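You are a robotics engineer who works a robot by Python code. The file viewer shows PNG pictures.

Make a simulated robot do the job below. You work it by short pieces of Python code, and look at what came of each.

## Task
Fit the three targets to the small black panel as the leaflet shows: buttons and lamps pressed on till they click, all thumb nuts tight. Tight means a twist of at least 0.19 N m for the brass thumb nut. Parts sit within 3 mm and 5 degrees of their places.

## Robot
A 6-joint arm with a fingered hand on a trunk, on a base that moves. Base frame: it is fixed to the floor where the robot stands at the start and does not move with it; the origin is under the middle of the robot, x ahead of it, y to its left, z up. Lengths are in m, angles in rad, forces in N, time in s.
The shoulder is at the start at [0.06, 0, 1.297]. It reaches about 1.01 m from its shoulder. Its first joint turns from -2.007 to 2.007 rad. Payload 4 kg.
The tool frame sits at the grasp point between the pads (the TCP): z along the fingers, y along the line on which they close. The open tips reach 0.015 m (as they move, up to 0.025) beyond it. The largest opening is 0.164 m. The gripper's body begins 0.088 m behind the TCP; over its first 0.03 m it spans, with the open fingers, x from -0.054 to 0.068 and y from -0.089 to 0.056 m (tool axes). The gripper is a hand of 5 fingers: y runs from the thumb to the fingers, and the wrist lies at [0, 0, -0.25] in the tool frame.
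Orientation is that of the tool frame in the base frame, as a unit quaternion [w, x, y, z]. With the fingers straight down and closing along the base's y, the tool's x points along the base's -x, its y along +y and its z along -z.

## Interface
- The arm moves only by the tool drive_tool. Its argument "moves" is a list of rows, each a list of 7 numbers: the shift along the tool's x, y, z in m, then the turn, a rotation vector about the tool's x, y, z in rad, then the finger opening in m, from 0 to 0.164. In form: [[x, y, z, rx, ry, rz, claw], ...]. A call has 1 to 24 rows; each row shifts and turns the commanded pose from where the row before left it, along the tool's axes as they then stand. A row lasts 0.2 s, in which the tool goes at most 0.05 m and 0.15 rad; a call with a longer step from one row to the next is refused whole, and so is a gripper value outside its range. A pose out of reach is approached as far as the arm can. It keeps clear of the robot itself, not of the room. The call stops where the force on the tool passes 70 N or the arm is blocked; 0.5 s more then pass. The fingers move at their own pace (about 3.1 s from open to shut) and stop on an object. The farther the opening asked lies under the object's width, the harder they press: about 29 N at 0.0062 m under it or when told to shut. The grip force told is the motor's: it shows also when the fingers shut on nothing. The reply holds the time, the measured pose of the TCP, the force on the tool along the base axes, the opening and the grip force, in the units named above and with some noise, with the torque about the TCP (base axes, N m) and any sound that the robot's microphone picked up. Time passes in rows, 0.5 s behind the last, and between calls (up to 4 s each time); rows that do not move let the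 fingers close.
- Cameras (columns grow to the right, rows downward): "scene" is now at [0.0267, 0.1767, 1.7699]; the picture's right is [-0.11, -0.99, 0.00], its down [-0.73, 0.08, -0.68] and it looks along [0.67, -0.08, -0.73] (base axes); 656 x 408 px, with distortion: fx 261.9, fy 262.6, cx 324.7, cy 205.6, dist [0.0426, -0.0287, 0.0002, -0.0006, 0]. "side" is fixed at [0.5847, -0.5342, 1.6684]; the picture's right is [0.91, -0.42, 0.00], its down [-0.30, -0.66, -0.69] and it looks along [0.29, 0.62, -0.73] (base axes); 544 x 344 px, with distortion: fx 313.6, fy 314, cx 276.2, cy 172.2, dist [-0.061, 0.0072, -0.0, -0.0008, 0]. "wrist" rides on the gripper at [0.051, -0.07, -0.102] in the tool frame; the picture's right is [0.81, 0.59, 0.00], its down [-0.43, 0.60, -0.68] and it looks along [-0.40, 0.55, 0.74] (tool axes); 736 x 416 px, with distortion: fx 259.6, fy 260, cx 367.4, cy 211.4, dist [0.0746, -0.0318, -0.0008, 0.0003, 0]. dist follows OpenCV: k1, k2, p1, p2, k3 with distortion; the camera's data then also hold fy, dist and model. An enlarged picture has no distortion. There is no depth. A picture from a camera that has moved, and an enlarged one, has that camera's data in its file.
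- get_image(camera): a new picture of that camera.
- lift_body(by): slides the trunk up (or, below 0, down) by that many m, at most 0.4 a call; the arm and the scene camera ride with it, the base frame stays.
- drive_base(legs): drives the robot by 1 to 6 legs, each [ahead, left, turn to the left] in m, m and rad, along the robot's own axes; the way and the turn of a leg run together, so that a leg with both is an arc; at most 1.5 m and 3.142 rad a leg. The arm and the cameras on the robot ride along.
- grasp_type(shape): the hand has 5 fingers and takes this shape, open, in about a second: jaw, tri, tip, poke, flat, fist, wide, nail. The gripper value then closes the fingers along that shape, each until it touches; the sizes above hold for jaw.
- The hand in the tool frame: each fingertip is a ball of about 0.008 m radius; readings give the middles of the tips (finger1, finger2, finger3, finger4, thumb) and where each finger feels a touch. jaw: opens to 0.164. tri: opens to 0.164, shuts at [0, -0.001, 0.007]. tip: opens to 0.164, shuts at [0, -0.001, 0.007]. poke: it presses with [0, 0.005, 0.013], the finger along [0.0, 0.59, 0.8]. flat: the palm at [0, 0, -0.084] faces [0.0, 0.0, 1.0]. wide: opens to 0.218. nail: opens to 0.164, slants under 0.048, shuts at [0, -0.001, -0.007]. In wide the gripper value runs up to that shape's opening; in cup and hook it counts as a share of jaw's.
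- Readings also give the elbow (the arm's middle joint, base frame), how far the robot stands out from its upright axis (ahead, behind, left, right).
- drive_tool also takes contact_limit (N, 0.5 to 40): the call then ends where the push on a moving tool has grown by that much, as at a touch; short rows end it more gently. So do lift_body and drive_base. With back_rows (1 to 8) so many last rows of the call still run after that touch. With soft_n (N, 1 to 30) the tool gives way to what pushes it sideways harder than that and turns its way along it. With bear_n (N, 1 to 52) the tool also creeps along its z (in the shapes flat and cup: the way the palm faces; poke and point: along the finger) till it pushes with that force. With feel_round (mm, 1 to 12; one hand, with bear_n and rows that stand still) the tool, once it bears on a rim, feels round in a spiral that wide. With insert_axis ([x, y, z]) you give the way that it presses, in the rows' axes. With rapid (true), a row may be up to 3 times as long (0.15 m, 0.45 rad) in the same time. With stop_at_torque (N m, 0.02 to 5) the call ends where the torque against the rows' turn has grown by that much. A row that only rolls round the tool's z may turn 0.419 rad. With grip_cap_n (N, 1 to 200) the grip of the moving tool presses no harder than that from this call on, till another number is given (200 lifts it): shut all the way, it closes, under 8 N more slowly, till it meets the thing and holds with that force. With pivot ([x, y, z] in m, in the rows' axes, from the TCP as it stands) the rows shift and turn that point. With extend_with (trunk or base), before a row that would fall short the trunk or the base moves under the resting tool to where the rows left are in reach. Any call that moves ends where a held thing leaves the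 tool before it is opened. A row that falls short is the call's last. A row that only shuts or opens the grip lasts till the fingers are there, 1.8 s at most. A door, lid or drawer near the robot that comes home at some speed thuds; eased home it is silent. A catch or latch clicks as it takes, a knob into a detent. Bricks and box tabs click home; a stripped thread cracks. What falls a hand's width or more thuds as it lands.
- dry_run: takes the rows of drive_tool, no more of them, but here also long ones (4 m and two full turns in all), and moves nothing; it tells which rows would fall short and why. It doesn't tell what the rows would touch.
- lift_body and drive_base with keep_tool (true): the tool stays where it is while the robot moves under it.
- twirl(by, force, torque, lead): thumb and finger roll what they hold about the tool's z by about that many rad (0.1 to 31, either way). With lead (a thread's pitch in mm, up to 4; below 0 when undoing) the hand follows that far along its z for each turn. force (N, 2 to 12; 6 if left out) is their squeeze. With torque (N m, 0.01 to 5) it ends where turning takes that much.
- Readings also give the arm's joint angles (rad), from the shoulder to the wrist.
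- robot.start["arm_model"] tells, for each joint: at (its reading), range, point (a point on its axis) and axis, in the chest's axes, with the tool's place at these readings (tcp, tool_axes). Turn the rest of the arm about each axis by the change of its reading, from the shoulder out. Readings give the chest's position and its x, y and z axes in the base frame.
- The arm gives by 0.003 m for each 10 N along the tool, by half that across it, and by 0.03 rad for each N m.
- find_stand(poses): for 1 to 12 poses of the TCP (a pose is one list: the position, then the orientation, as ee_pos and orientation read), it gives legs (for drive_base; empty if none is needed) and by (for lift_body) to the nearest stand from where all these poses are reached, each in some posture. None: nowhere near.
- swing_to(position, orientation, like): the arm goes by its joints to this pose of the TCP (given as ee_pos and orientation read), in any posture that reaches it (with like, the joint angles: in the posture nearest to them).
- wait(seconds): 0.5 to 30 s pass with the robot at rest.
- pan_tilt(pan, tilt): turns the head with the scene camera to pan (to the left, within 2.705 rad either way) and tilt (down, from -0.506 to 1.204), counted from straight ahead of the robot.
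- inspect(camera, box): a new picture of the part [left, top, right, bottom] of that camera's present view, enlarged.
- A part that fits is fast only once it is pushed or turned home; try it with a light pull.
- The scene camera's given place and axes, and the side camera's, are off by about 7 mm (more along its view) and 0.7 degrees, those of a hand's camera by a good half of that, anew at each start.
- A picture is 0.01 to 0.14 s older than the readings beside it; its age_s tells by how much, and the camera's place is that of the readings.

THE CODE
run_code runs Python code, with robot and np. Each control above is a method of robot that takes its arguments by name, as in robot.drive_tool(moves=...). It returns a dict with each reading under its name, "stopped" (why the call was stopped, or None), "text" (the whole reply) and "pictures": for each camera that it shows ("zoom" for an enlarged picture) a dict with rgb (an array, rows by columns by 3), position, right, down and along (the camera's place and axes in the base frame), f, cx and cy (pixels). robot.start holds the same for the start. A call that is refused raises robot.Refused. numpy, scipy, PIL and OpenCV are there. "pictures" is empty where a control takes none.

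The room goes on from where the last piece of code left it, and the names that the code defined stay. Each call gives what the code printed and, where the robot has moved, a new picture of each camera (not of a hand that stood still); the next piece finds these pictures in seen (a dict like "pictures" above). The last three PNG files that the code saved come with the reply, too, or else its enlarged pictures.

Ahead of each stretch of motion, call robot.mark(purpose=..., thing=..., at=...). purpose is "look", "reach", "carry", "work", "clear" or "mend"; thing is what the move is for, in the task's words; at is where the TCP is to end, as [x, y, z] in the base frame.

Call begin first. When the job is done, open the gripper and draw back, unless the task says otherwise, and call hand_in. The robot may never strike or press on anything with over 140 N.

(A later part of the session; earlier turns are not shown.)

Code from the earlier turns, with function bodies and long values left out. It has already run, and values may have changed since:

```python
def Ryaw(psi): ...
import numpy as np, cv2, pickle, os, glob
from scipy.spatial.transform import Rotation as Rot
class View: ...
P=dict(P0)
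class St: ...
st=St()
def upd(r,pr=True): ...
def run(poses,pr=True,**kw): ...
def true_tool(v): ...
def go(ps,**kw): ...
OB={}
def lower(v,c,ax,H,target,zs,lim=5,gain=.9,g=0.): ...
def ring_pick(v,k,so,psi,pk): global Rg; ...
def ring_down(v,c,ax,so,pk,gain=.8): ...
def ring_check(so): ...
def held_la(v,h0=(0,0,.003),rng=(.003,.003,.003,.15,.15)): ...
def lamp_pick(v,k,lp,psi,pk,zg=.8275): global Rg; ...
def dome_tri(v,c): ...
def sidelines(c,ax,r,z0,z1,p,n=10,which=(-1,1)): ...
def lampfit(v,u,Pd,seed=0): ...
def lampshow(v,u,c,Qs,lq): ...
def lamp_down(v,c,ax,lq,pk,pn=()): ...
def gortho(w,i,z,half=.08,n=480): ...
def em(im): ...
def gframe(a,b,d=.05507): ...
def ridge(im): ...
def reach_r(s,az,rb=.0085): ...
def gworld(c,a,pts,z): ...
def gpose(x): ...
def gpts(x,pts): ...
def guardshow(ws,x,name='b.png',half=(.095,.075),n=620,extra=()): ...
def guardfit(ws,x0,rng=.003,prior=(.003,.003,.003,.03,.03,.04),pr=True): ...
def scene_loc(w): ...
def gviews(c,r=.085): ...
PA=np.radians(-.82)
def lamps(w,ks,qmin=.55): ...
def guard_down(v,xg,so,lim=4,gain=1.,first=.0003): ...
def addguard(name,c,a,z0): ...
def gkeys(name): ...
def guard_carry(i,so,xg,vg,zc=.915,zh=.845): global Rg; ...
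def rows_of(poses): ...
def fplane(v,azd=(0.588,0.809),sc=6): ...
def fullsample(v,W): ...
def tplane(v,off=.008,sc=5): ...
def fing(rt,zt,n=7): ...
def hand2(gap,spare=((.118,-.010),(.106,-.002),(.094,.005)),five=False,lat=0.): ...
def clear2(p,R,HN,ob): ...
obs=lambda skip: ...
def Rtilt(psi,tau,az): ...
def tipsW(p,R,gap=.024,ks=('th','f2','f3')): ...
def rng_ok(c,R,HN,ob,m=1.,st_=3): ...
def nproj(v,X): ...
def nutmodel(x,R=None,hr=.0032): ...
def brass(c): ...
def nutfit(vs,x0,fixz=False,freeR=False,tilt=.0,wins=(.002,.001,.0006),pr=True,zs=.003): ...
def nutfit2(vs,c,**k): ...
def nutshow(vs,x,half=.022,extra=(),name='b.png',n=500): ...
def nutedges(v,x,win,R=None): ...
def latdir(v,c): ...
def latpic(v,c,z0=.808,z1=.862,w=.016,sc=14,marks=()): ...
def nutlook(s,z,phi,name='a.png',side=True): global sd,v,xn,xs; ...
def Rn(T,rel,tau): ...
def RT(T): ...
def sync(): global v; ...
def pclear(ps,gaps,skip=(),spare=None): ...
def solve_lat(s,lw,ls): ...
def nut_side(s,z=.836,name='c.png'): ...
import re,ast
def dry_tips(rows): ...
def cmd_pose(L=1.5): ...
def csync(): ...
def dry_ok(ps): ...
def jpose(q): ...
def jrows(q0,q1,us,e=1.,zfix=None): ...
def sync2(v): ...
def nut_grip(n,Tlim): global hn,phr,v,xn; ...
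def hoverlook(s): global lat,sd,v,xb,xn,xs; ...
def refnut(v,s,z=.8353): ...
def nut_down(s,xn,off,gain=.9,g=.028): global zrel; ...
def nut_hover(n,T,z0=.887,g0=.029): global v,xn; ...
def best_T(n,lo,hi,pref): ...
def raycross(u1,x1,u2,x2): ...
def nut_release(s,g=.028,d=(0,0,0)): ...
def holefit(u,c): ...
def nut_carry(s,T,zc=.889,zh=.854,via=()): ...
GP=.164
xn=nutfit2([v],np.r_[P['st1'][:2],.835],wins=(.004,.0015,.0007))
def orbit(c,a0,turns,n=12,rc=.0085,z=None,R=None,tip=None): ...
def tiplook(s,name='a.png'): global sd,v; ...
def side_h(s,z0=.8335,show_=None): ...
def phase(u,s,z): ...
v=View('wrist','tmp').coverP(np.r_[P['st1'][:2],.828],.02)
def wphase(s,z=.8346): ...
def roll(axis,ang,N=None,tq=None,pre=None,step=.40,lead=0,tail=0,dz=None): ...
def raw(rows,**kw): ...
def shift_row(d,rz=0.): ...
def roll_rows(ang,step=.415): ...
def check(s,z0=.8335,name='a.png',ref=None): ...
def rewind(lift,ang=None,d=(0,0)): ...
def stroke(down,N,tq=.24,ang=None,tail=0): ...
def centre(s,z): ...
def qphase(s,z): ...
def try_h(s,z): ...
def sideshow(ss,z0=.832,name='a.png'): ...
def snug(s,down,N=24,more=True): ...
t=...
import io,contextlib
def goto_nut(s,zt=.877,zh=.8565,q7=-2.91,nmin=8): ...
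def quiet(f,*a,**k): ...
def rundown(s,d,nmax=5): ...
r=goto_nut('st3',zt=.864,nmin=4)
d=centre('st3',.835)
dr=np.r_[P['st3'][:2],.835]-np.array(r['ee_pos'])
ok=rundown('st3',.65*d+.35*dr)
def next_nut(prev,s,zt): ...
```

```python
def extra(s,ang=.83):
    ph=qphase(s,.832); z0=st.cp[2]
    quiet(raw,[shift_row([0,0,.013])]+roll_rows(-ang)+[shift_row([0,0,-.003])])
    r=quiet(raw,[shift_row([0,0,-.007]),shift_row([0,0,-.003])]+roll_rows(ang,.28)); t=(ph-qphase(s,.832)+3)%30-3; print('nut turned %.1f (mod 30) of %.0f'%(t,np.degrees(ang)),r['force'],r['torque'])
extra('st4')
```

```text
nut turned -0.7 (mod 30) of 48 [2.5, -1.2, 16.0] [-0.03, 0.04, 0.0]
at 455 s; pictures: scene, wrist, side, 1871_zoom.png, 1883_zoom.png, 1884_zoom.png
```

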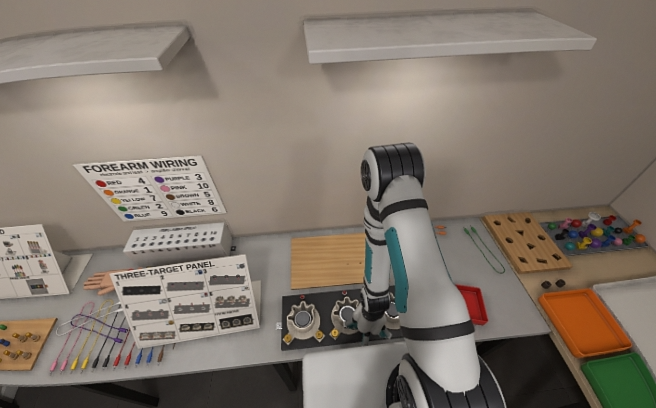

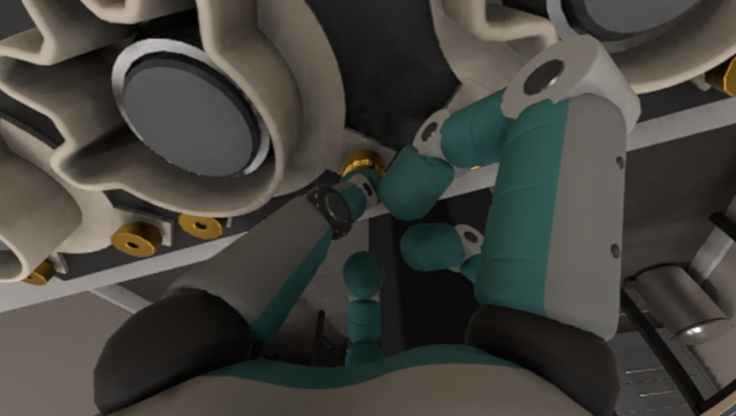

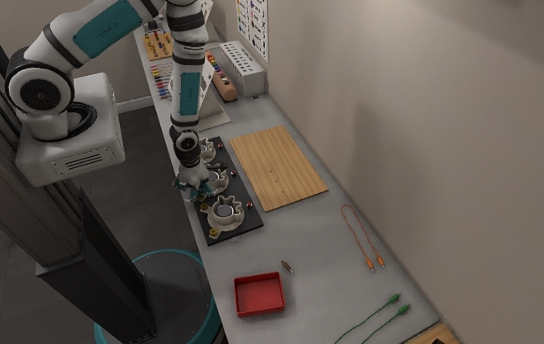

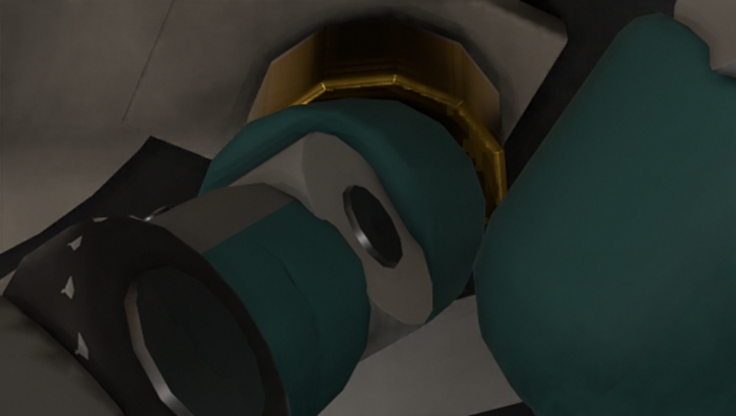

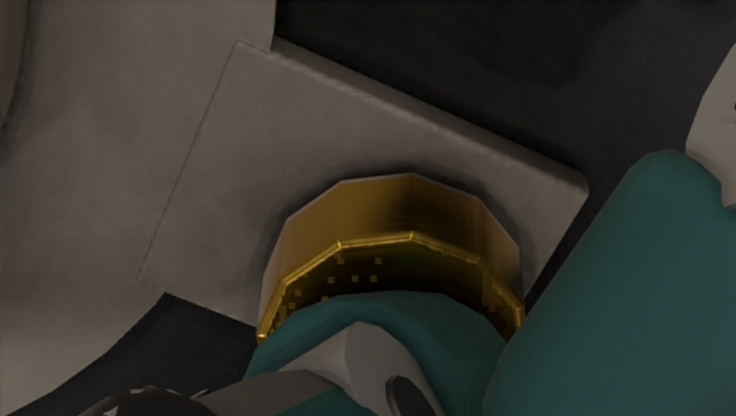

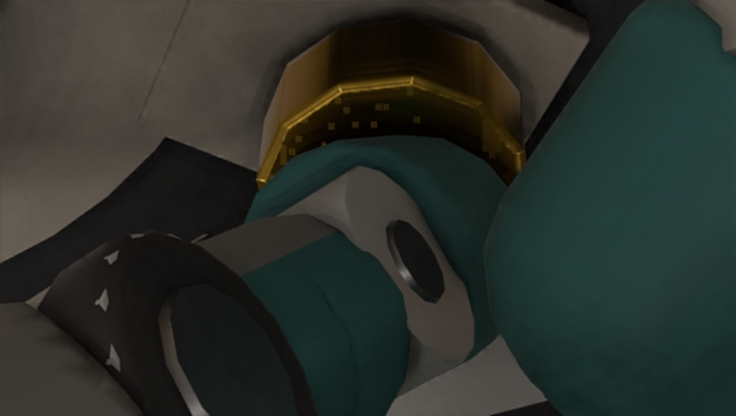

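```python
ok=next_nut('st4','st5',.866)
if ok: ok=next_nut('st5','st6',.877)
```

```text
t 458.5 p [0.6385 0.1481 0.8555] yaw 67.8 tilt [-1.8 -3.4] ee-p [-0.  -0.   1.1] F [-0.6, -0.6, -0.9] T [-0.03, 0.01, 0.02] gap 0.0 gf 0.1 | joints allow a turn about the tool's z of: [5.934, 0.0]
   q5,6,7 [0.012, -0.236, -2.925] [0.0004, 0.0001, 0.0071] [0.6379 0.1483 0.8561]
st5 phase 20.8 n 16 nut-TCP [ -1.6   0.2 -20.5] by reading [ -0.9   0.3 -21.6]
stroke 1 turned 334 F [-0.2, 3.1, 14.9] Tz 0.03 q [-0.01, -0.244, 2.927] | None | []
stroke 2 turned 334 F [-0.9, -1.6, 18.1] Tz 0.06 q [0.003, -0.248, 2.909] | None | []
stroke 3 turned 334 F [-0.8, -2.7, 15.9] Tz 0.0 q [0.0, -0.25, 2.916] | None | []
stroke 4 turned 314 F [2.7, -0.7, 21.7] Tz 0.08 q [0.002, -0.255, 2.559] | None | []
   nut turned -1.1 of 20 F [2.7, 1.1, 20.4] Tz 0.07 q [0.021, -0.253, 2.899] | None | []
seated True
t 489.0 p [0.638  0.0383 0.8565] yaw 46.2 tilt [1.5 4. ] ee-p [-1.8 -0.4 -0. ] F [-0.2, -0.1, -0.6] T [0.02, -0.02, 0.0] gap 0.0 gf 0.0 | joints allow a turn about the tool's z of: [5.934, -0.175]
   q5,6,7 [-0.031, -0.141, -2.889] [0.0, -0.0009, 0.0054] [0.6359 0.0383 0.857 ]
st6 phase 5.1 n 16 nut-TCP [ -1.9   1.9 -21.5] by reading [ -0.1   0.5 -21.5]
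stroke 1 turned 335 F [-2.7, -3.8, 14.0] Tz 0.01 q [-0.009, -0.159, 2.934] | None | []
stroke 2 turned 335 F [1.8, -0.1, 14.0] Tz 0.06 q [0.019, -0.155, 2.911] | None | []
stroke 3 turned 335 F [-1.6, -2.6, 14.9] Tz 0.04 q [0.024, -0.162, 2.901] | None | []
stroke 4 turned 314 F [0.7, 1.3, 14.2] Tz -0.01 q [-0.031, -0.159, 2.59] | None | []
   nut turned 19.9 of 20 F [-0.1, 0.6, 13.7] Tz 0.01 q [-0.007, -0.157, 2.92] | None | []
stroke 5 turned 74 F [1.4, 1.7, 16.5] Tz 0.0 q [-0.009, -0.164, 2.522] | None | []
   nut turned 0.3 of 20 F [-1.1, -3.5, 16.4] Tz 0.05 q [0.026, -0.157, 2.834] | None | []
seated True
at 521 s; pictures: scene, wrist, side, 2020_zoom.png, 2027_zoom.png, 2028_zoom.png
```

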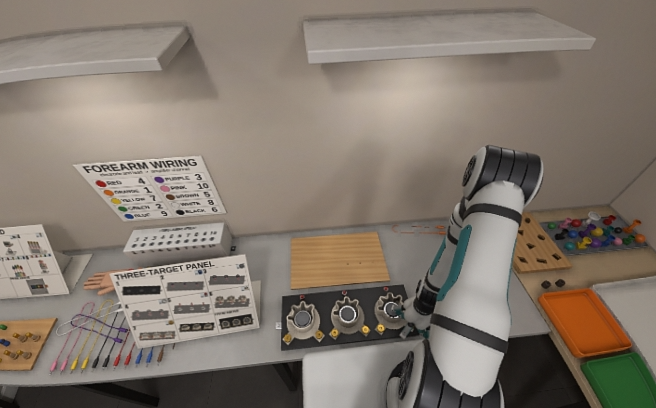

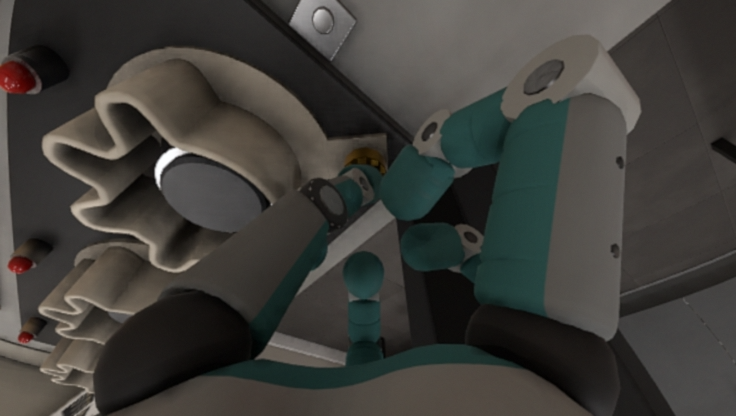

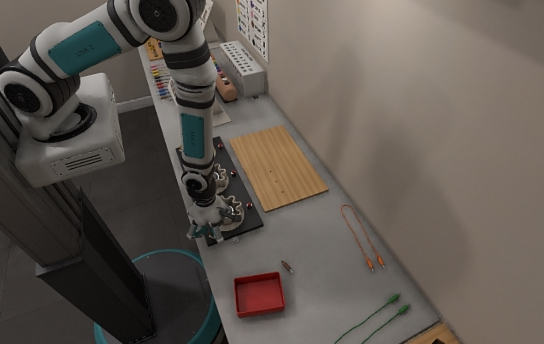

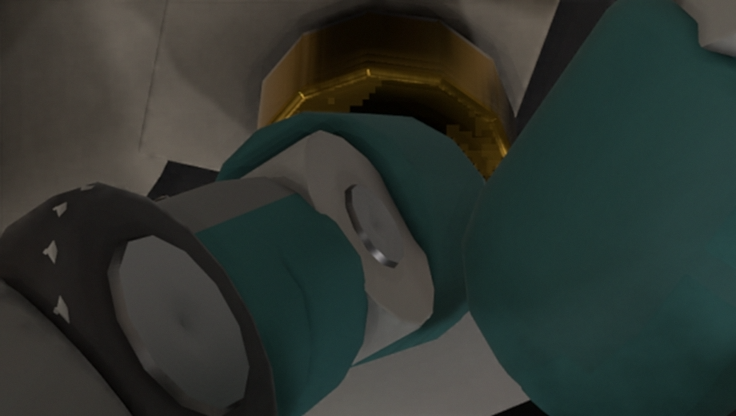

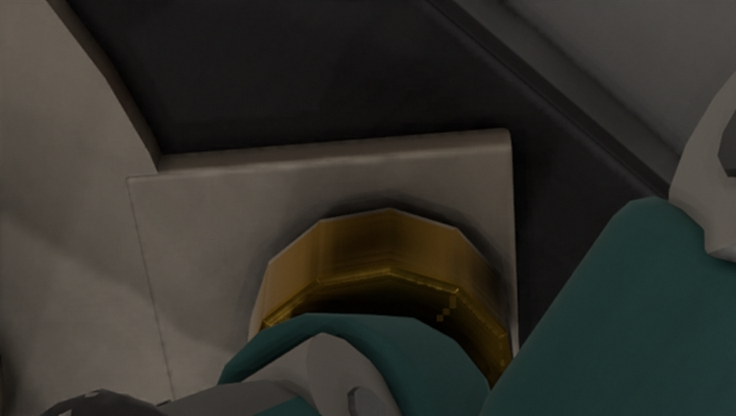

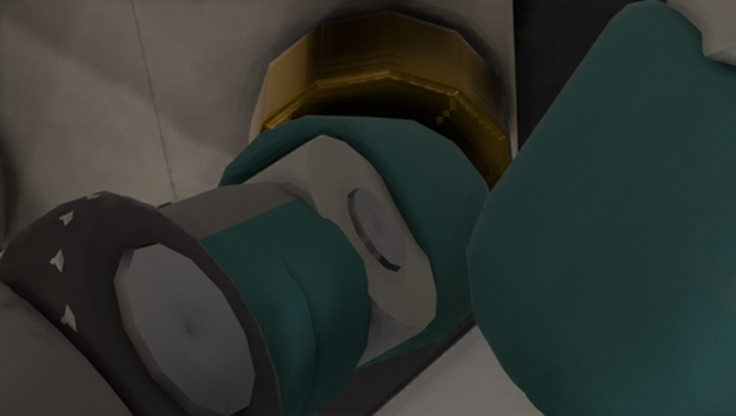

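```python
robot.mark(purpose='clear',thing='thumb nut',at=[*P['st6'][:2],.893])
r=robot.lift_body(by=.05); upd(r); csync(); ch=np.array([.3216,.192,1.397])
robot.mark(purpose='reach',thing='thumb nut',at=[*P['st6'][:2],.835])
r=robot.grasp_type(shape='tip'); upd(r); st.g=.164; print(r['fingertips'],st.cp,np.degrees(st.psi))
XG={}
for i in '123':
    c_=np.r_[P['so'+i][:2],.817]; us=[View('side','tmp').coverP(c_+[0,0,.015],.085)]
    try:
        XG[i]=guardfit(us,np.r_[c_,0,0,PA],prior=(.003,.003,.0001,.001,.001,.04)); print('   off',((XG[i][:2]-c_[:2])*1e3).round(1))
    except Exception as ex: print(i,ex)
sideshow(['st1','st2','st3','st4','st5','st6'])
```

```text
t 522.4 p [0.6357 0.0393 0.8927] yaw 75.3 tilt [-3.2 -3.3] ee-p [ 0.4  0.4 -1. ] F [-0.1, -0.4, 0.4] T [0.0, 0.0, -0.02] gap 0.0 gf 0.0 | 
t 523.3 p [0.6354 0.0393 0.8931] yaw 75.3 tilt [-2.8 -3.3] ee-p [ 0.5  0.5 -0.9] F [-0.2, 0.0, 0.9] T [0.01, 0.0, -0.02] gap 0.161 gf 0.1 | 
[[0.1103, -0.0354, -0.0088], [0.0496, 0.0684, 0.0078], [-0.0497, 0.0688, 0.0085], [-0.1096, -0.0362, -0.0094], [-0.0004, -0.0874, 0.0078]] [0.6348 0.0401 0.8921] -284.94962271526356
guard [0.6967 0.4229 0.817 ] tilt [0. 0.] yaw -0.82 sd [3.  3.  0.1] [0.06 0.06 2.29] [] cost 0.0
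   off [0. 0.]
guard [0.6953 0.2579 0.817 ] tilt [ 0. -0.] yaw -1.10 sd [0.26 0.36 0.1 ] [0.06 0.06 0.47] [('r', 'side', 85)] cost 1.8
   off [1.1 0.2]
guard [0.6932 0.0927 0.817 ] tilt [ 0. -0.] yaw -0.60 sd [0.29 0.35 0.1 ] [0.06 0.06 0.5 ] [('r', 'side', 81)] cost 2.5
   off [1.2 0.1]
st1 hidden
st2 hidden
st3 hidden
st4 hidden
st5 hidden
st6 top z 0.8321 lat -0.02 n 26
at 523 s; pictures: scene, wrist, side, a.png
```

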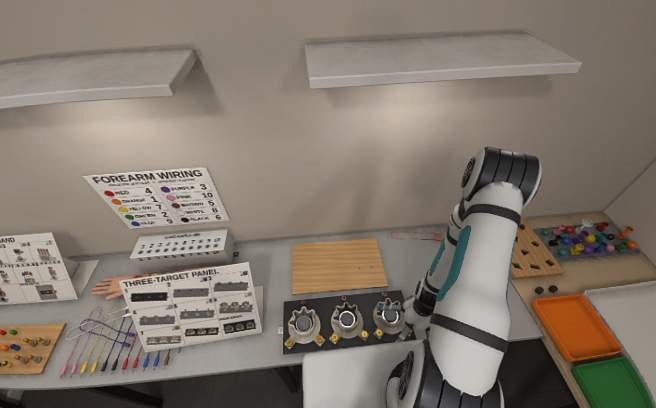

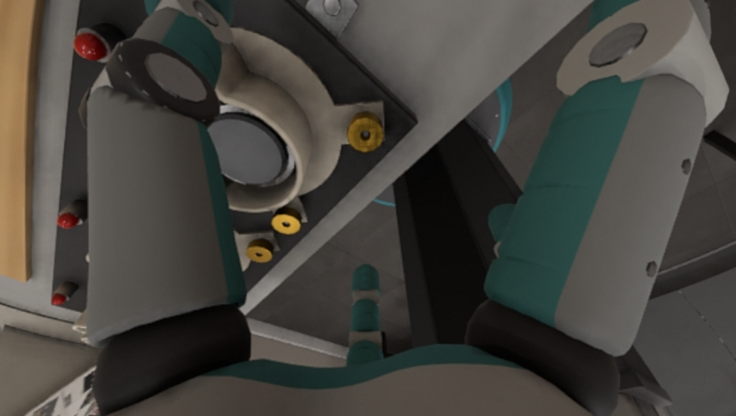

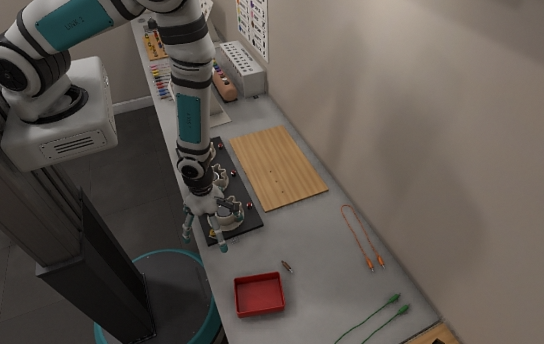

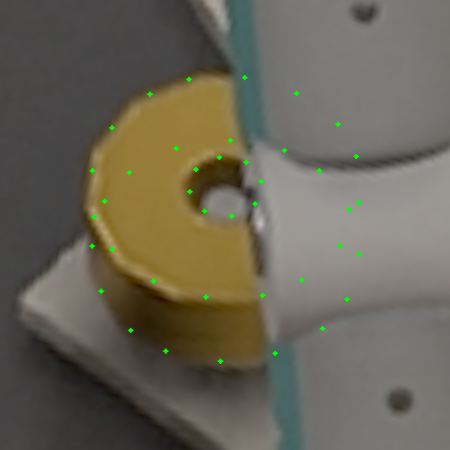

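```python
addguard('igd2',XG['2'][:2],XG['2'][5],.8169); addguard('igd3',XG['3'][:2],XG['3'][5],.8169)
NT=.8322
for s in ['st1','st2','st3','st4','st5','st6']: OB['in_'+s]=(*P[s][:2],.0123,NT)
LOW={}
for i,(a,b) in zip('123',[('st1','st2'),('st3','st4'),('st5','st6')]):
    LOW['pl'+i]=(*OB['igd'+i][:2],.061,.8169)
    for s in (a,b): LOW['ear'+s]=(*P[s][:2],.0175,.8169)
def hand3(gap):
    H,nm=hand2(gap); H=H.copy(); m=np.isin(nm,['th','f2','f3'])&(H[:,2]<0)&(H[:,2]>-.045); H[m,3]+=.0005; return H,nm
def obT(s,own=False):
    ob={k:x for k,x in {**obs([s] if own else [s,'in_'+s]),**LOW}.items() if np.hypot(x[0]-P[s][0],x[1]-P[s][1])<.2}
    ob['panel']=(P[s][0]+10-.030,P[s][1],10.,.8128); ob['table']=(P[s][0]+10-.06,P[s][1],10.,.799); return ob
def gpose(s,T,tau,az,ztop=.8315,dT=0.):
    R=Rtilt(np.radians(T+90),np.radians(tau),np.radians(az)); c=np.r_[P[s][:2],.83]; tz=tipsW(c-R@[0,0,.0065],R)[:,2]; c[2]+=ztop-tz.max()
    R=Rot.from_euler('z',dT,degrees=True).as_matrix()@R; return c-R@[0,0,.0065],R,ztop-np.ptp(tz)
HO,HC=hand3(.029),hand3(.023); PLAN={}
for s in ['st6','st5','st4','st3','st2','st1']:
    ob=obT(s); hi={k:x for k,x in ob.items() if x[3]>.82}; lo={k:x for k,x in ob.items() if x[3]<.82}; res=[]
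    Ts=range(216,236,4) if s=='st6' else range(196,214,4) if s in('st5','st3','st1') else range(150,168,4)
    for tau in (9,11,13):
        for T in Ts:
            for az in range(135,271,15):
                p,R,zl=gpose(s,T,tau,az)
                if zl<.8252 or clear2(p,R,HO,lo)[0]<.8: continue
                c0=clear2(p,R,HO,hi)[0]
                if c0<2.5: continue
                a=0
                while a<40 and clear2(*gpose(s,T,tau,az,dT=a+2)[:2],HO,hi)[0]>=2.5: a+=2
                b=0
                while b<40 and clear2(*gpose(s,T,tau,az,dT=-b-2)[:2],HC,hi)[0]>=2.: b+=2
                res.append((a+b,float(c0),tau,T,az,a,b,round(float(zl),4)))
    res.sort(reverse=True); print(s,res[:4]); PLAN[s]=res
```

```text
st6 [(18, 6.7, 9, 224, 225, 6, 12, 0.8258), (18, 6.6, 9, 224, 240, 6, 12, 0.8256), (18, 4.7, 9, 220, 225, 10, 8, 0.8257), (18, 4.3, 9, 228, 225, 2, 16, 0.8258)]
st5 [(20, 5.5, 13, 204, 135, 6, 14, 0.8261), (20, 5.0, 13, 200, 135, 10, 10, 0.8257), (20, 3.0, 13, 196, 135, 14, 6, 0.8252), (18, 5.0, 13, 208, 135, 0, 18, 0.8264)]
st4 [(14, 7.6, 13, 154, 225, 10, 4, 0.8263), (14, 5.4, 13, 158, 225, 6, 8, 0.8259), (14, 3.3, 13, 162, 225, 0, 14, 0.8254), (12, 7.8, 13, 154, 240, 8, 4, 0.8262)]
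st3 [(20, 4.9, 13, 200, 135, 10, 10, 0.8257), (20, 2.9, 13, 196, 135, 14, 6, 0.8252), (18, 5.6, 13, 204, 135, 4, 14, 0.8261), (18, 4.8, 13, 208, 135, 0, 18, 0.8264)]
st2 [(10, 6.7, 13, 154, 225, 6, 4, 0.8263), (10, 4.4, 13, 158, 225, 2, 8, 0.8259), (8, 6.9, 13, 154, 240, 6, 2, 0.8262), (8, 6.2, 13, 154, 255, 6, 2, 0.8263)]
st1 [(16, 3.7, 13, 204, 135, 4, 12, 0.8261), (16, 3.3, 13, 200, 135, 8, 8, 0.8257), (16, 2.9, 13, 208, 135, 0, 16, 0.8264), (12, 3.2, 11, 208, 150, 0, 12, 0.8259)]
at 523 s; pictures: none, as the robot has not moved
```

```python
def plan_search(s,Ts,taus,azs):
    ob=obT(s); hi={k:x for k,x in ob.items() if x[3]>.82}; lo={k:x for k,x in ob.items() if x[3]<.82}; res=[]
    for tau in taus:
        for T in Ts:
            for az in azs:
                p,R,zl=gpose(s,T,tau,az)
                if zl<.8252 or clear2(p,R,HO,lo)[0]<.8: continue
                c0=clear2(p,R,HO,hi)[0]
                if c0<2.5: continue
                a=0
                while a<40 and clear2(*gpose(s,T,tau,az,dT=a+2)[:2],HO,hi)[0]>=2.5 and clear2(*gpose(s,T,tau,az,dT=a+2)[:2],HO,lo)[0]>=.5: a+=2
                b=0
                while b<40 and clear2(*gpose(s,T,tau,az,dT=-b-2)[:2],HC,hi)[0]>=2. and clear2(*gpose(s,T,tau,az,dT=-b-2)[:2],HC,lo)[0]>=.5: b+=2
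                res.append((a+b,float(c0),tau,T,az,a,b,round(float(zl),4),clear2(*gpose(s,T,tau,az,dT=a+2)[:2],HO,ob)[1:],clear2(*gpose(s,T,tau,az,dT=-b-2)[:2],HC,ob)[1:]))
    res.sort(reverse=True); return res
for s,fams in [('st6',[(216,228),(150,162),(4,20)]),('st5',[(196,210)]),('st4',[(150,162),(68,80),(284,296)]),('st2',[(150,162),(68,80),(284,296)])]:
    for lo_,hi_ in fams:
        res=plan_search(s,range(lo_,hi_+1,4),(11,13,15,17),range(105,286,10)); print(s,lo_,res[:2])
```

```text
st6 216 [(12, 4.5, 11, 224, 175, 4, 8, 0.8253, ('th', 'earst6'), ('th', 'earst6')), (10, 3.8, 11, 220, 165, 6, 4, 0.8257, ('th', 'earst6'), ('f2', 'igd3'))]
st6 150 [(14, 8.3, 15, 154, 255, 10, 4, 0.8255, ('f2', 'igd3'), ('f1', 'igd3')), (14, 7.6, 13, 154, 225, 10, 4, 0.8263, ('f4', 'table'), ('th', 'earst6'))]
st6 4 []
st5 196 [(20, 5.5, 13, 208, 145, 2, 18, 0.8254, ('f4', 'igd3'), ('th', 'earst5')), (20, 5.5, 13, 204, 135, 6, 14, 0.8261, ('f4', 'igd3'), ('f1', 'table'))]
st4 150 [(14, 7.6, 13, 154, 225, 10, 4, 0.8263, ('f4', 'table'), ('f1', 'igd2')), (14, 6.8, 15, 154, 255, 10, 4, 0.8255, ('f3', 'earst4'), ('f1', 'igd2'))]
st4 68 [(6, 3.8, 13, 72, 185, 0, 6, 0.8259, ('f1', 'igd2_l0_49'), ('th', 'igd2')), (4, 3.4, 11, 72, 195, 0, 4, 0.8259, ('f1', 'igd2_l0_49'), ('f3', 'earst4'))]
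st4 284 [(12, 3.8, 15, 284, 205, 4, 8, 0.8255, ('f2', 'earst4'), ('f2', 'earst4')), (12, 3.7, 15, 288, 215, 0, 12, 0.8257, ('f2', 'earst4'), ('f2', 'earst4'))]
st2 150 [(12, 2.5, 13, 162, 235, 0, 12, 0.8264, ('f4', 'table'), ('f1', 'igd1')), (10, 6.7, 13, 154, 225, 6, 4, 0.8263, ('f4', 'table'), ('f1', 'igd1'))]
st2 68 []
st2 284 [(6, 3.7, 15, 288, 215, 0, 6, 0.8257, ('f2', 'earst2'), ('f2', 'earst2')), (6, 3.7, 15, 288, 205, 0, 6, 0.8255, ('f2', 'earst2'), ('f2', 'earst2'))]
at 523 s; pictures: none, as the robot has not moved
```

```python
TP={'st6':(224,9,225,6,12),'st5':(204,13,135,6,14),'st4':(154,13,225,9,5),'st3':(202,13,135,7,13),'st2':(154,13,225,6,5),'st1':(204,13,135,4,12)}
GO=.030
def slerp(Ra,Rb,u): return Rot.from_rotvec(Rot.from_matrix(Rb@Ra.T).as_rotvec()*u).as_matrix()@Ra
def tpose(s,dT=None):
    T,tau,az,a,b=TP[s]; return gpose(s,T,tau,az,dT=a if dT is None else dT)[:2]
ALLOB=lambda:{**obs([]),**LOW}
def fine_clear(ps,H,ob,start=None):
    q=[start or (st.cp,st.cR,0)]+list(ps); out=[]
    for a,b in zip(q[:-1],q[1:]):
        out.append(min(clear2(a[0]+(b[0]-a[0])*u,slerp(a[1],b[1],u),H,ob) for u in (.33,.66,1.)))
    return out
def look_nut(s,pr=True):
    global v,xn
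    v=View('wrist','tmp').coverP(np.r_[P[s][:2],.827],.02); xn=quiet(nutfit2,[v],np.r_[P[s][:2],NT],wins=(.004,.0015,.0007)); e=xn[:3]-np.r_[P[s][:2],NT]
    if pr: print(s,'nut seen off by',(e*1e3).round(1),'phase %.1f'%(np.degrees(xn[3])%30),'n',nutfit.n)
    return e
s='st6'; pS,RS=tpose(s); hv=pS+[0,0,.017]; ps=[]; ang=np.radians(230-270)-st.psi-.12; n=int(np.ceil(ang/.415))
for k in range(1,n+1): ps.append((st.cp,st.cR@Rot.from_rotvec([0,0,-ang*k/n]).as_matrix(),GO))
Rr=ps[-1][1]
for u,w in ((.15,.4),(.45,.8),(.8,1),(1,1)): ps.append((st.cp+(hv-st.cp)*u,slerp(Rr,RS,w),GO))
print(len(ps),min(fine_clear(ps[:n],hand2(.164),ALLOB())),min(fine_clear(ps,hand2(.04),ALLOB())),dry_ok(ps))
r=run(ps); csync(); st.psi=np.radians(230-270); print(r['joint angles']); e=look_nut(s); nutshow([v],xn)
```

```text
15 (np.float64(20.1), 'f2', 'igd3') (np.float64(5.7), 'f3', 'igd3') True
t 526.8 p [0.6351 0.0372 0.8521] yaw -39.9 tilt [ 96.8 127.4] ee-p [0.5 0.4 0.3] F [0.3, -0.3, -0.6] T [-0.03, -0.01, -0.01] gap 0.0304 gf 0.1 | joints allow a turn about the tool's z of: [3.84, -2.094]
[0.675, 1.152, 0.0, 2.199, -0.67, -0.26, -0.899]
st6 nut seen off by [-1.   0.3 -0.1] phase 5.9 n 40
at 527 s; pictures: scene, wrist, side, b.png
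```

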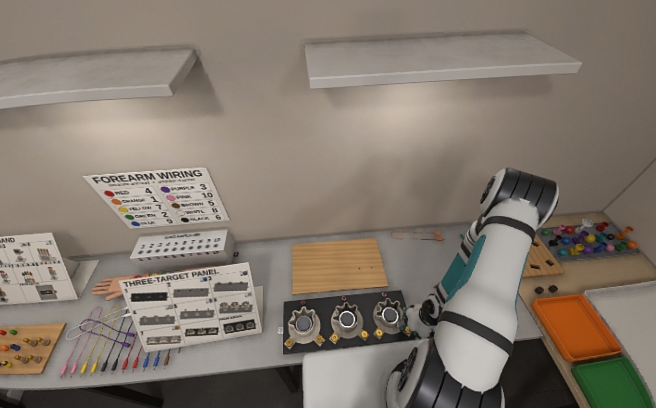

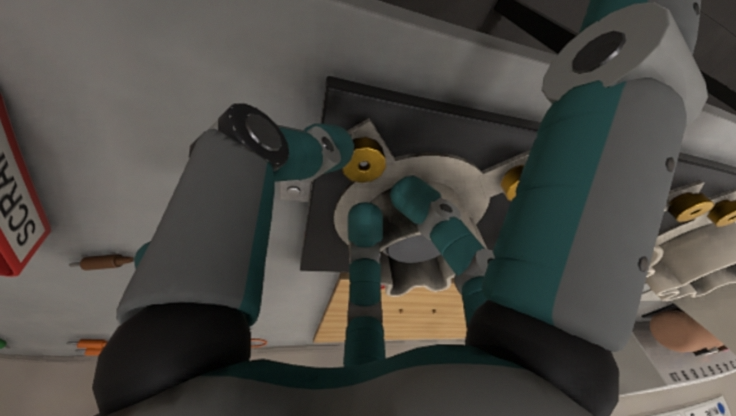

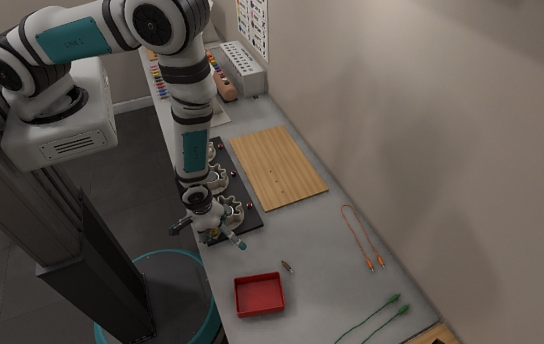

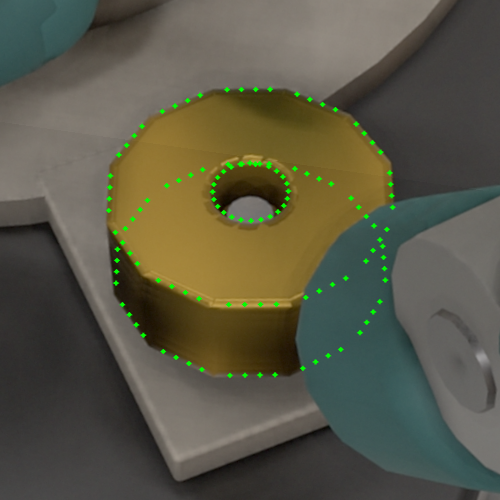

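```python
def tips_report(s):
    e=look_nut(s); pt,Rt=true_tool(v); pS,RS=tpose(s); err=pt-e-pS; tz=tipsW(pt-e,Rt)[:,2]
    print('hand off plan',(err*1e3).round(1),'tips below top',((NT-tz)*1e3).round(1),'clear',clear2(pt-e,Rt,HO,obT(s))); return err
def tight_down(s,e):
    pt,Rt=true_tool(v); pS,RS=tpose(s); d=pS+e-pt+[0,0,.0005]; p0=st.cp.copy()
    ps=[(p0+d*np.array([w,w,u]),st.cR,GO) for u,w in ((.2,.9),(.5,.9),(.78,.9),(.94,.9),(1,.9))]
    r=go(ps,contact_limit=5); csync(); return r
r=tight_down(s,e); err=tips_report(s)
```

```text
t 528.1 p [0.6342 0.0372 0.8349] yaw -40.0 tilt [ 96.1 126.3] ee-p [0.9 1.  0.8] F [0.1, 0.6, -1.0] T [-0.03, -0.02, 0.02] gap 0.0305 gf 0.2 | joints allow a turn about the tool's z of: [4.014, -2.094]
st6 nut seen off by [-0.7 -0.3 -0.7] phase 5.4 n 46
hand off plan [-0.5 -0.2  0.3] tips below top [6.2 0.4 0.5] clear (np.float64(2.1), 'th', 'earst6')
at 528 s; pictures: scene, wrist, side, 2075_zoom.png, 2076_zoom.png
```

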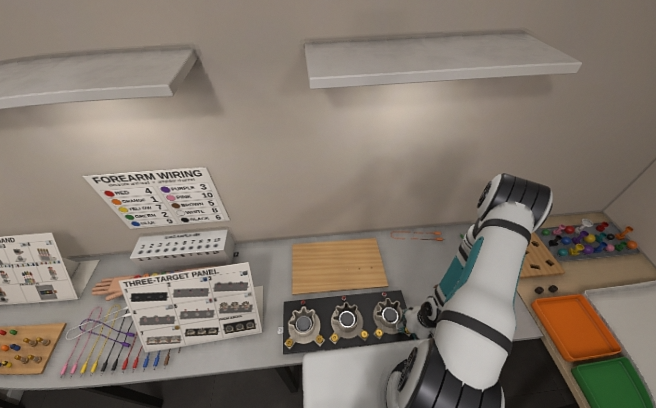

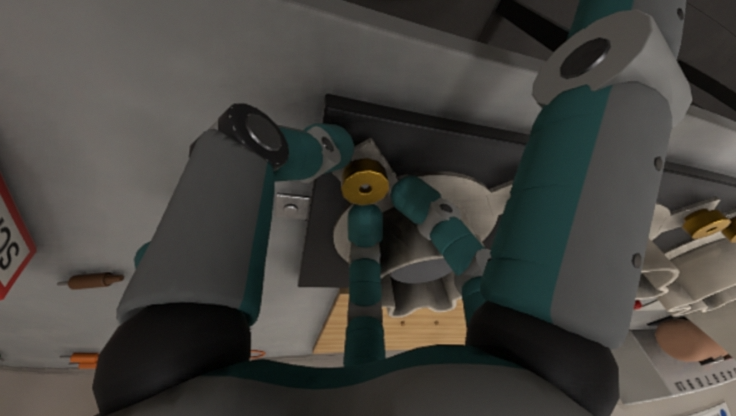

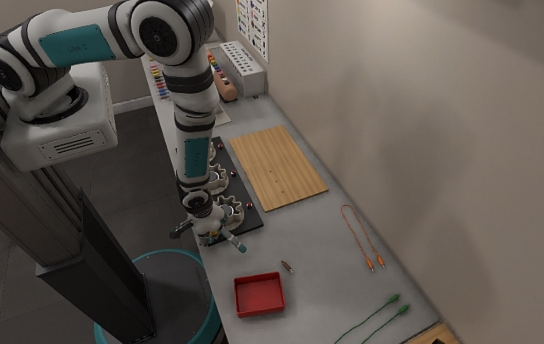

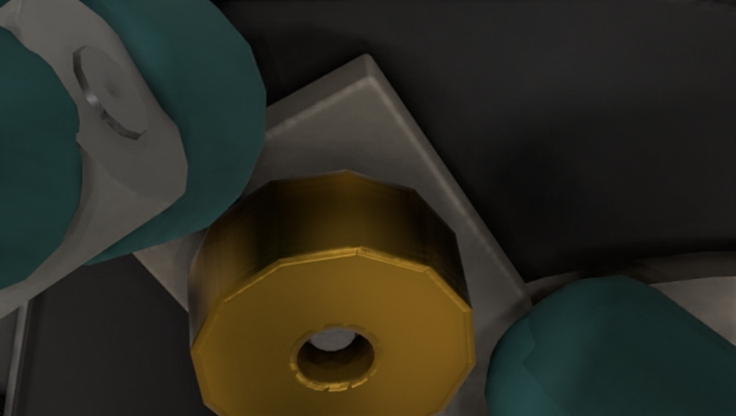

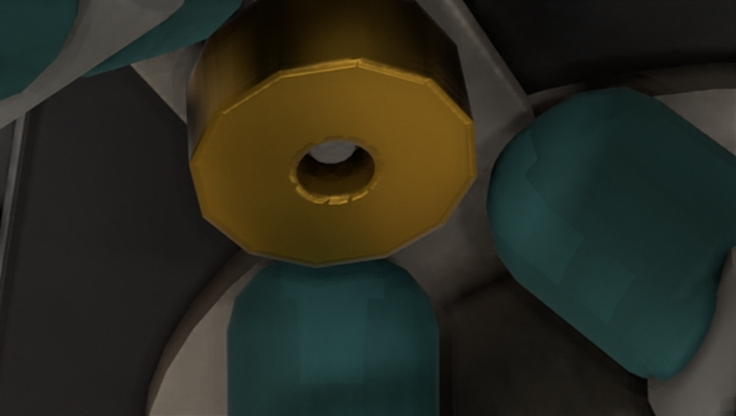

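```python
def pinch(s,err,dz=-.0007):
    p=st.cp-err*[.7,.7,.8]+[0,0,dz]; r=go([(p,st.cR,GO),(p,st.cR,0.),(p,st.cR,0.)],grip_cap_n=200); csync(); return r
robot.mark(purpose='work',thing='thumb nut',at=tpose(s)[0].tolist())
r=pinch(s,err); print(r['fingertips']); err=tips_report(s); nutshow([v],xn)
```

```text
t 530.4 p [0.6349 0.0382 0.8344] yaw -40.1 tilt [ 95.6 124.5] ee-p [-0.8 -0.5 -0.1] F [-2.1, 0.1, 0.7] T [-0.07, 0.07, -0.01] gap 0.0214 gf 29.1 | mean force: [-0.99, 0.13, 0.21] ; touch: [-, [0.0074, 0.0097, 0.0051], [-0.0059, 0.0097, 0.004], -, [-0.0008, -0.0126, 0.0062]] ; joints allow a turn about the tool's z of: [3.84, -2.094]
[[0.0991, -0.0325, -0.0006], [0.0108, 0.0138, 0.0062], [-0.0103, 0.0132, 0.0068], [-0.0927, -0.0301, 0.0044], [-0.001, -0.0159, 0.0049]]
st6 nut seen off by [-0.9  1.   0.7] phase 6.0 n 26
hand off plan [ 0.4 -0.4 -1.6] tips below top [8.  2.3 2.4] clear (np.float64(0.4), 'th', 'earst6')
at 530 s; pictures: scene, wrist, side, b.png
```

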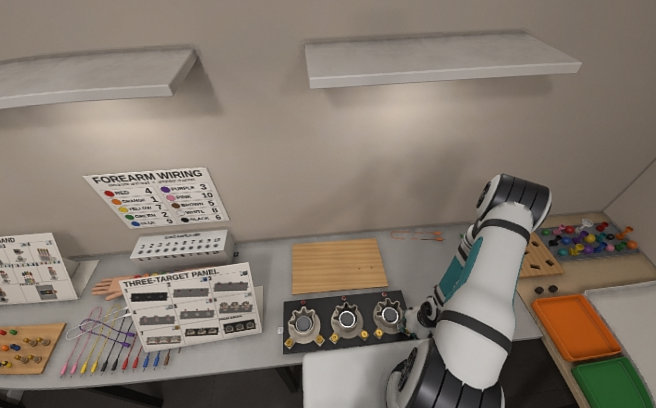

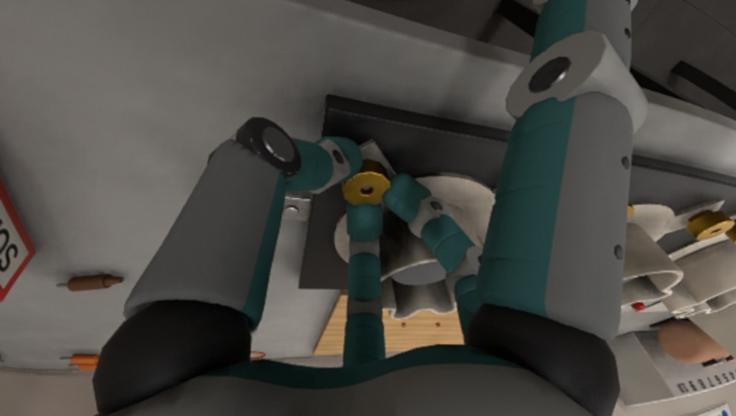

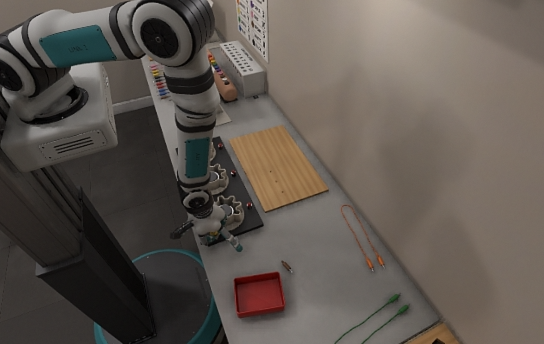

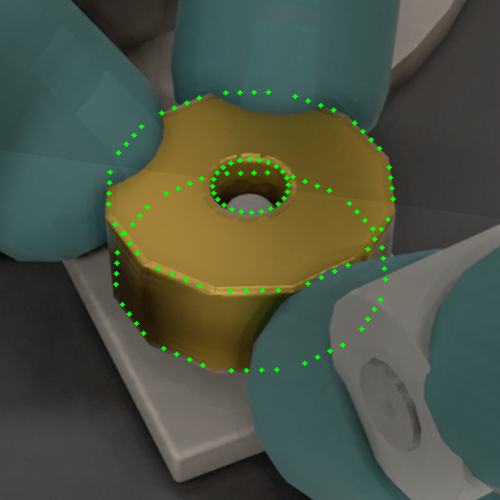

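```python
def twist(s,deg,tq=.27,step=2.):
    n=int(np.ceil(deg/step)); w=st.cR.T@np.array([0,0,-np.radians(deg)/n]); R0=st.cR.copy(); ph=np.degrees(xn[3])
    r=robot.drive_tool(moves=[[0.,0.,0.,*map(float,w),0.]]*n,pivot=[0,0,.0065],stop_at_torque=tq); upd(r); csync()
    t=-np.degrees(Rot.from_matrix(st.cR@R0.T).as_rotvec()[2]); quiet(look_nut,s); print('hand turned %.1f, nut %.1f'%(t,(ph-np.degrees(xn[3])+5)%30-5),'Tz',r['torque'][2],'stopped:',r['stopped'],re.findall('heard.*',r['text'])); return r,t
r,t=twist(s,18); print(r['fingertips']); nutshow([v],xn)
```

```text
t 532.7 p [0.6362 0.0378 0.8344] yaw -57.9 tilt [126.   84.4] ee-p [-2.  -0.2  0.1] F [-1.4, -1.7, -0.7] T [-0.05, 0.05, 0.1] gap 0.0211 gf 28.5 | touch: [-, [0.0088, 0.0101, 0.0062], [-0.0054, 0.0101, 0.0057], -, [-0.0003, -0.012, 0.0057]] ; joints allow a turn about the tool's z of: [3.665, -2.269]
hand turned 18.0, nut 10.7 Tz 0.1 stopped: None []
[[0.0991, -0.0325, -0.0006], [0.0123, 0.0128, 0.0063], [-0.0091, 0.0143, 0.0059], [-0.0889, -0.0287, 0.0041], [-0.001, -0.0159, 0.0049]]
at 533 s; pictures: scene, wrist, side, b.png
```

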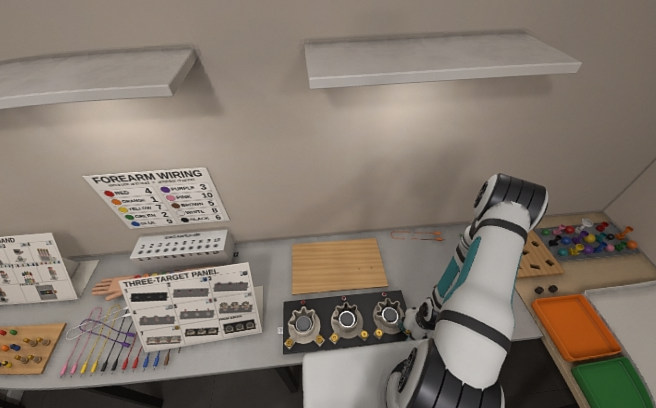

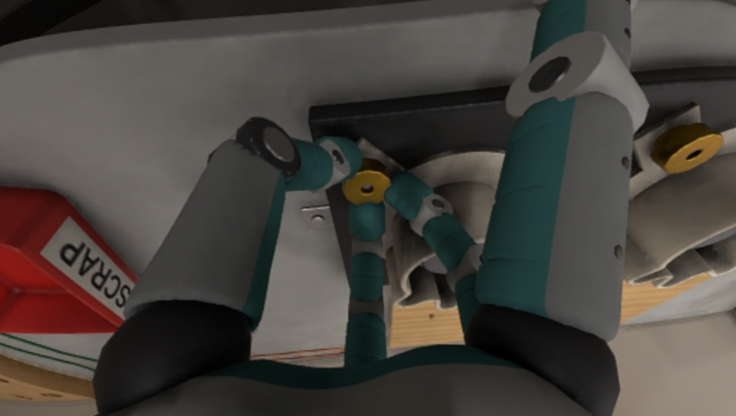

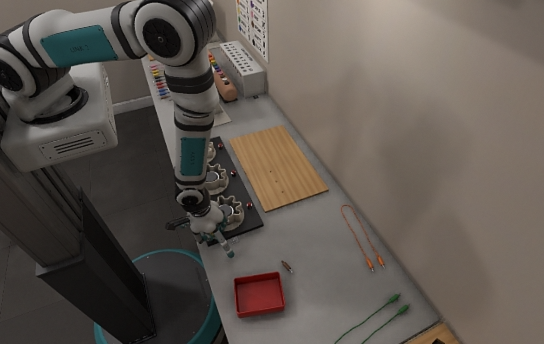

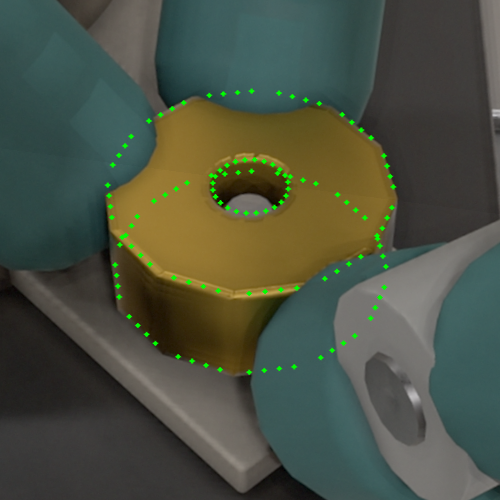

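```python
pt,Rt=true_tool(v); e=xn[:3]-np.r_[P[s][:2],NT]
for dd in (0,-3,-6,-9): print(dd,clear2(pt-e,Rot.from_euler('z',dd+5.5,degrees=True).as_matrix()@Rt,hand3(.019),{k:x for k,x in obT(s).items() if x[3]>.82}))
r,t=twist(s,7,tq=.17,step=1.75); print(r['fingertips'])
```

```text
0 (np.float64(5.1), 'f2', 'igd3')
-3 (np.float64(3.7), 'f2', 'igd3')
-6 (np.float64(2.3), 'f2', 'igd3')
-9 (np.float64(1.1), 'f2', 'igd3')
t 534.0 p [0.6343 0.0377 0.8342] yaw -62.6 tilt [139.3  74.9] ee-p [-0.7  0.3  0.2] F [-4.0, -2.3, -1.5] T [-0.01, -0.07, 0.27] gap 0.021 gf 28.7 | touch: [-, [0.0077, 0.0103, 0.0055], [-0.0054, 0.0099, 0.0054], -, [0.0002, -0.0127, 0.0052]] ; joints allow a turn about the tool's z of: [3.665, -2.269] ; stopped in row 4: the torque grew by the amount asked; the commanded pose is now the measured one
hand turned 4.7, nut 4.2 Tz 0.27 stopped: stopped in row 4: the torque grew by the amount asked; the commanded pose is now the measured one []
[[0.0991, -0.0325, -0.0006], [0.0111, 0.0133, 0.0064], [-0.0091, 0.0143, 0.0059], [-0.0889, -0.0287, 0.0041], [-0.001, -0.0159, 0.0049]]
at 534 s; pictures: scene, wrist, side, 2102_zoom.png, 2103_zoom.png
```

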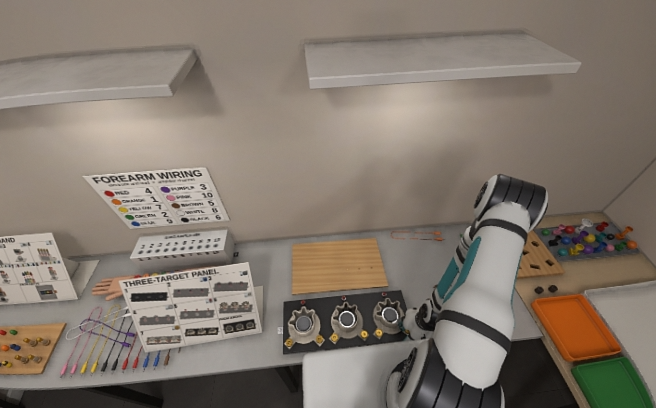

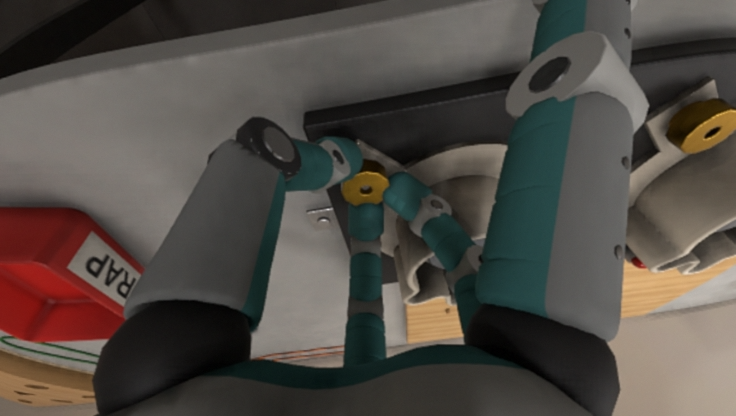

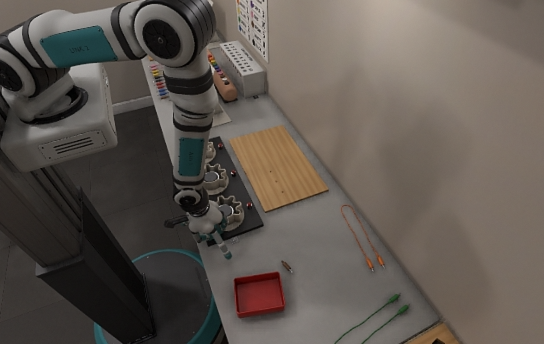

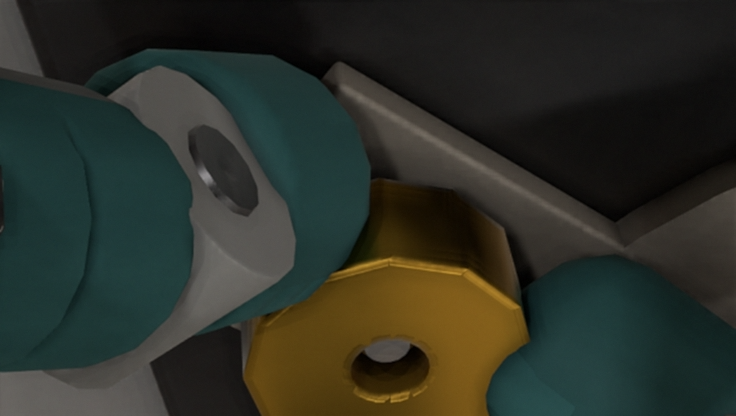

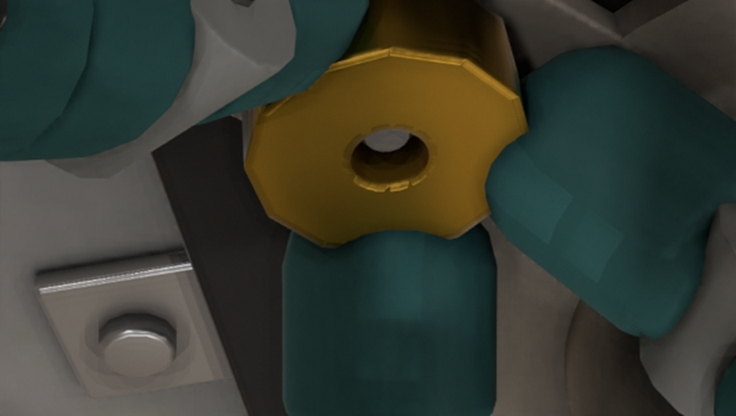

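```python
csync(); c0=st.cp+st.cR@[0,0,.0065]; R0=st.cR.copy(); ps=[]
for dd in (5,10,12):
    R=Rot.from_euler('z',dd,degrees=True).as_matrix()@R0; ps.append((c0-R@[0,0,.0065],R,.029))
robot.mark(purpose='clear',thing='thumb nut',at=[*P['st6'][:2],.885])
r=run(ps+[ps[-1]]); print(r['finger_gap'],r.get('touch'))
p1,R1=st.cp.copy(),st.cR.copy(); Rv=RT(222); top=np.r_[P['st6'][:2],.885]
ps=[(p1+(top-p1)*np.array([w,w,u]),slerp(R1,Rv,w),.029) for u,w in ((.15,0),(.5,.15),(.85,.65),(1,1))]; print(min(fine_clear(ps,hand2(.029),obs(['st6','in_st6']))),dry_ok(ps))
r=run(ps); st.psi=np.radians(222-270)
robot.mark(purpose='reach',thing='thumb nut',at=[*P['st6'][:2],.847])
r=robot.grasp_type(shape='jaw'); upd(r); csync(); st.g=.164; e=look_nut('st6')
r=run([(st.cp,st.cR,0.)]*2+[(st.cp-[0,0,.0005],st.cR,0.)]*4,grip_cap_n=200); print(r['text'][:620])
```

```text
t 536.9 p [0.6358 0.0374 0.8335] yaw -50.8 tilt [123.2 101.8] ee-p [-1.6  0.6 -0.1] F [0.3, 0.7, -0.2] T [0.0, -0.01, -0.01] gap 0.0281 gf 0.1 | joints allow a turn about the tool's z of: [3.84, -2.094]
0.0281 None
(np.float64(5.7), 'f2', 'igd3') True
t 538.4 p [0.6351 0.0389 0.8852] yaw -47.8 tilt [-3.2 -0.8] ee-p [ 0.8 -0.4 -0. ] F [-0.7, -0.5, -0.1] T [0.0, -0.03, 0.0] gap 0.0281 gf 0.0 | joints allow a turn about the tool's z of: [4.189, -1.745]
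t 539.2 p [0.6352 0.0389 0.8851] yaw -47.8 tilt [-3.1 -0.7] ee-p [ 0.8 -0.3 -0. ] F [-0.5, 0.0, 0.4] T [0.0, 0.02, 0.02] gap 0.163 gf 0.1 | 
st6 nut seen off by [-1.7 -0.  -0.9] phase 21.2 n 40
t 545.8 p [0.6352 0.0389 0.8851] yaw -47.8 tilt [-3.  -0.7] ee-p [ 0.9 -0.3 -0. ] F [0.8, 0.3, -0.1] T [-0.04, -0.02, 0.01] gap 0.0 gf 29.3 | mean force: [0.1, 0.13, -0.11] ; joints allow a turn about the tool's z of: [4.189, -1.745]
clock: 545.8
ee_pos: [0.6361, 0.0386, 0.8851]
orientation: [-0.001, 0.406, 0.914, -0.001]
force: [0.8, 0.3, -0.1]
mean force: [0.1, 0.13, -0.11]
torque: [-0.04, -0.02, 0.01]
finger_gap: 0.0
grasp_force: 29.3
shape: jaw
fingertips: [[0.0064, -0.0032, 0.0115], [0.0043, 0.0055, 0.0106], [-0.0052, 0.0074, 0.0112], [-0.0047, -0.0028, 0.01], [-0.0003, -0.0112, 0.0084]]
joint angles: [0.531, 1.038, 0.0, 2.271, 0.009, -0.168, -1.279]
elbow: [0.6632, 0.023, 1.5395]
joints allow a turn about the tool's z of: [4.189, -1.745]
trunk travel left (down, up): [-0.924, 0.066]
robot x, y, heading: [0.3217, 0.1919, -0.003]
stands o
at 546 s; pictures: scene, wrist, side, 2119_zoom.png, 2120_zoom.png
```

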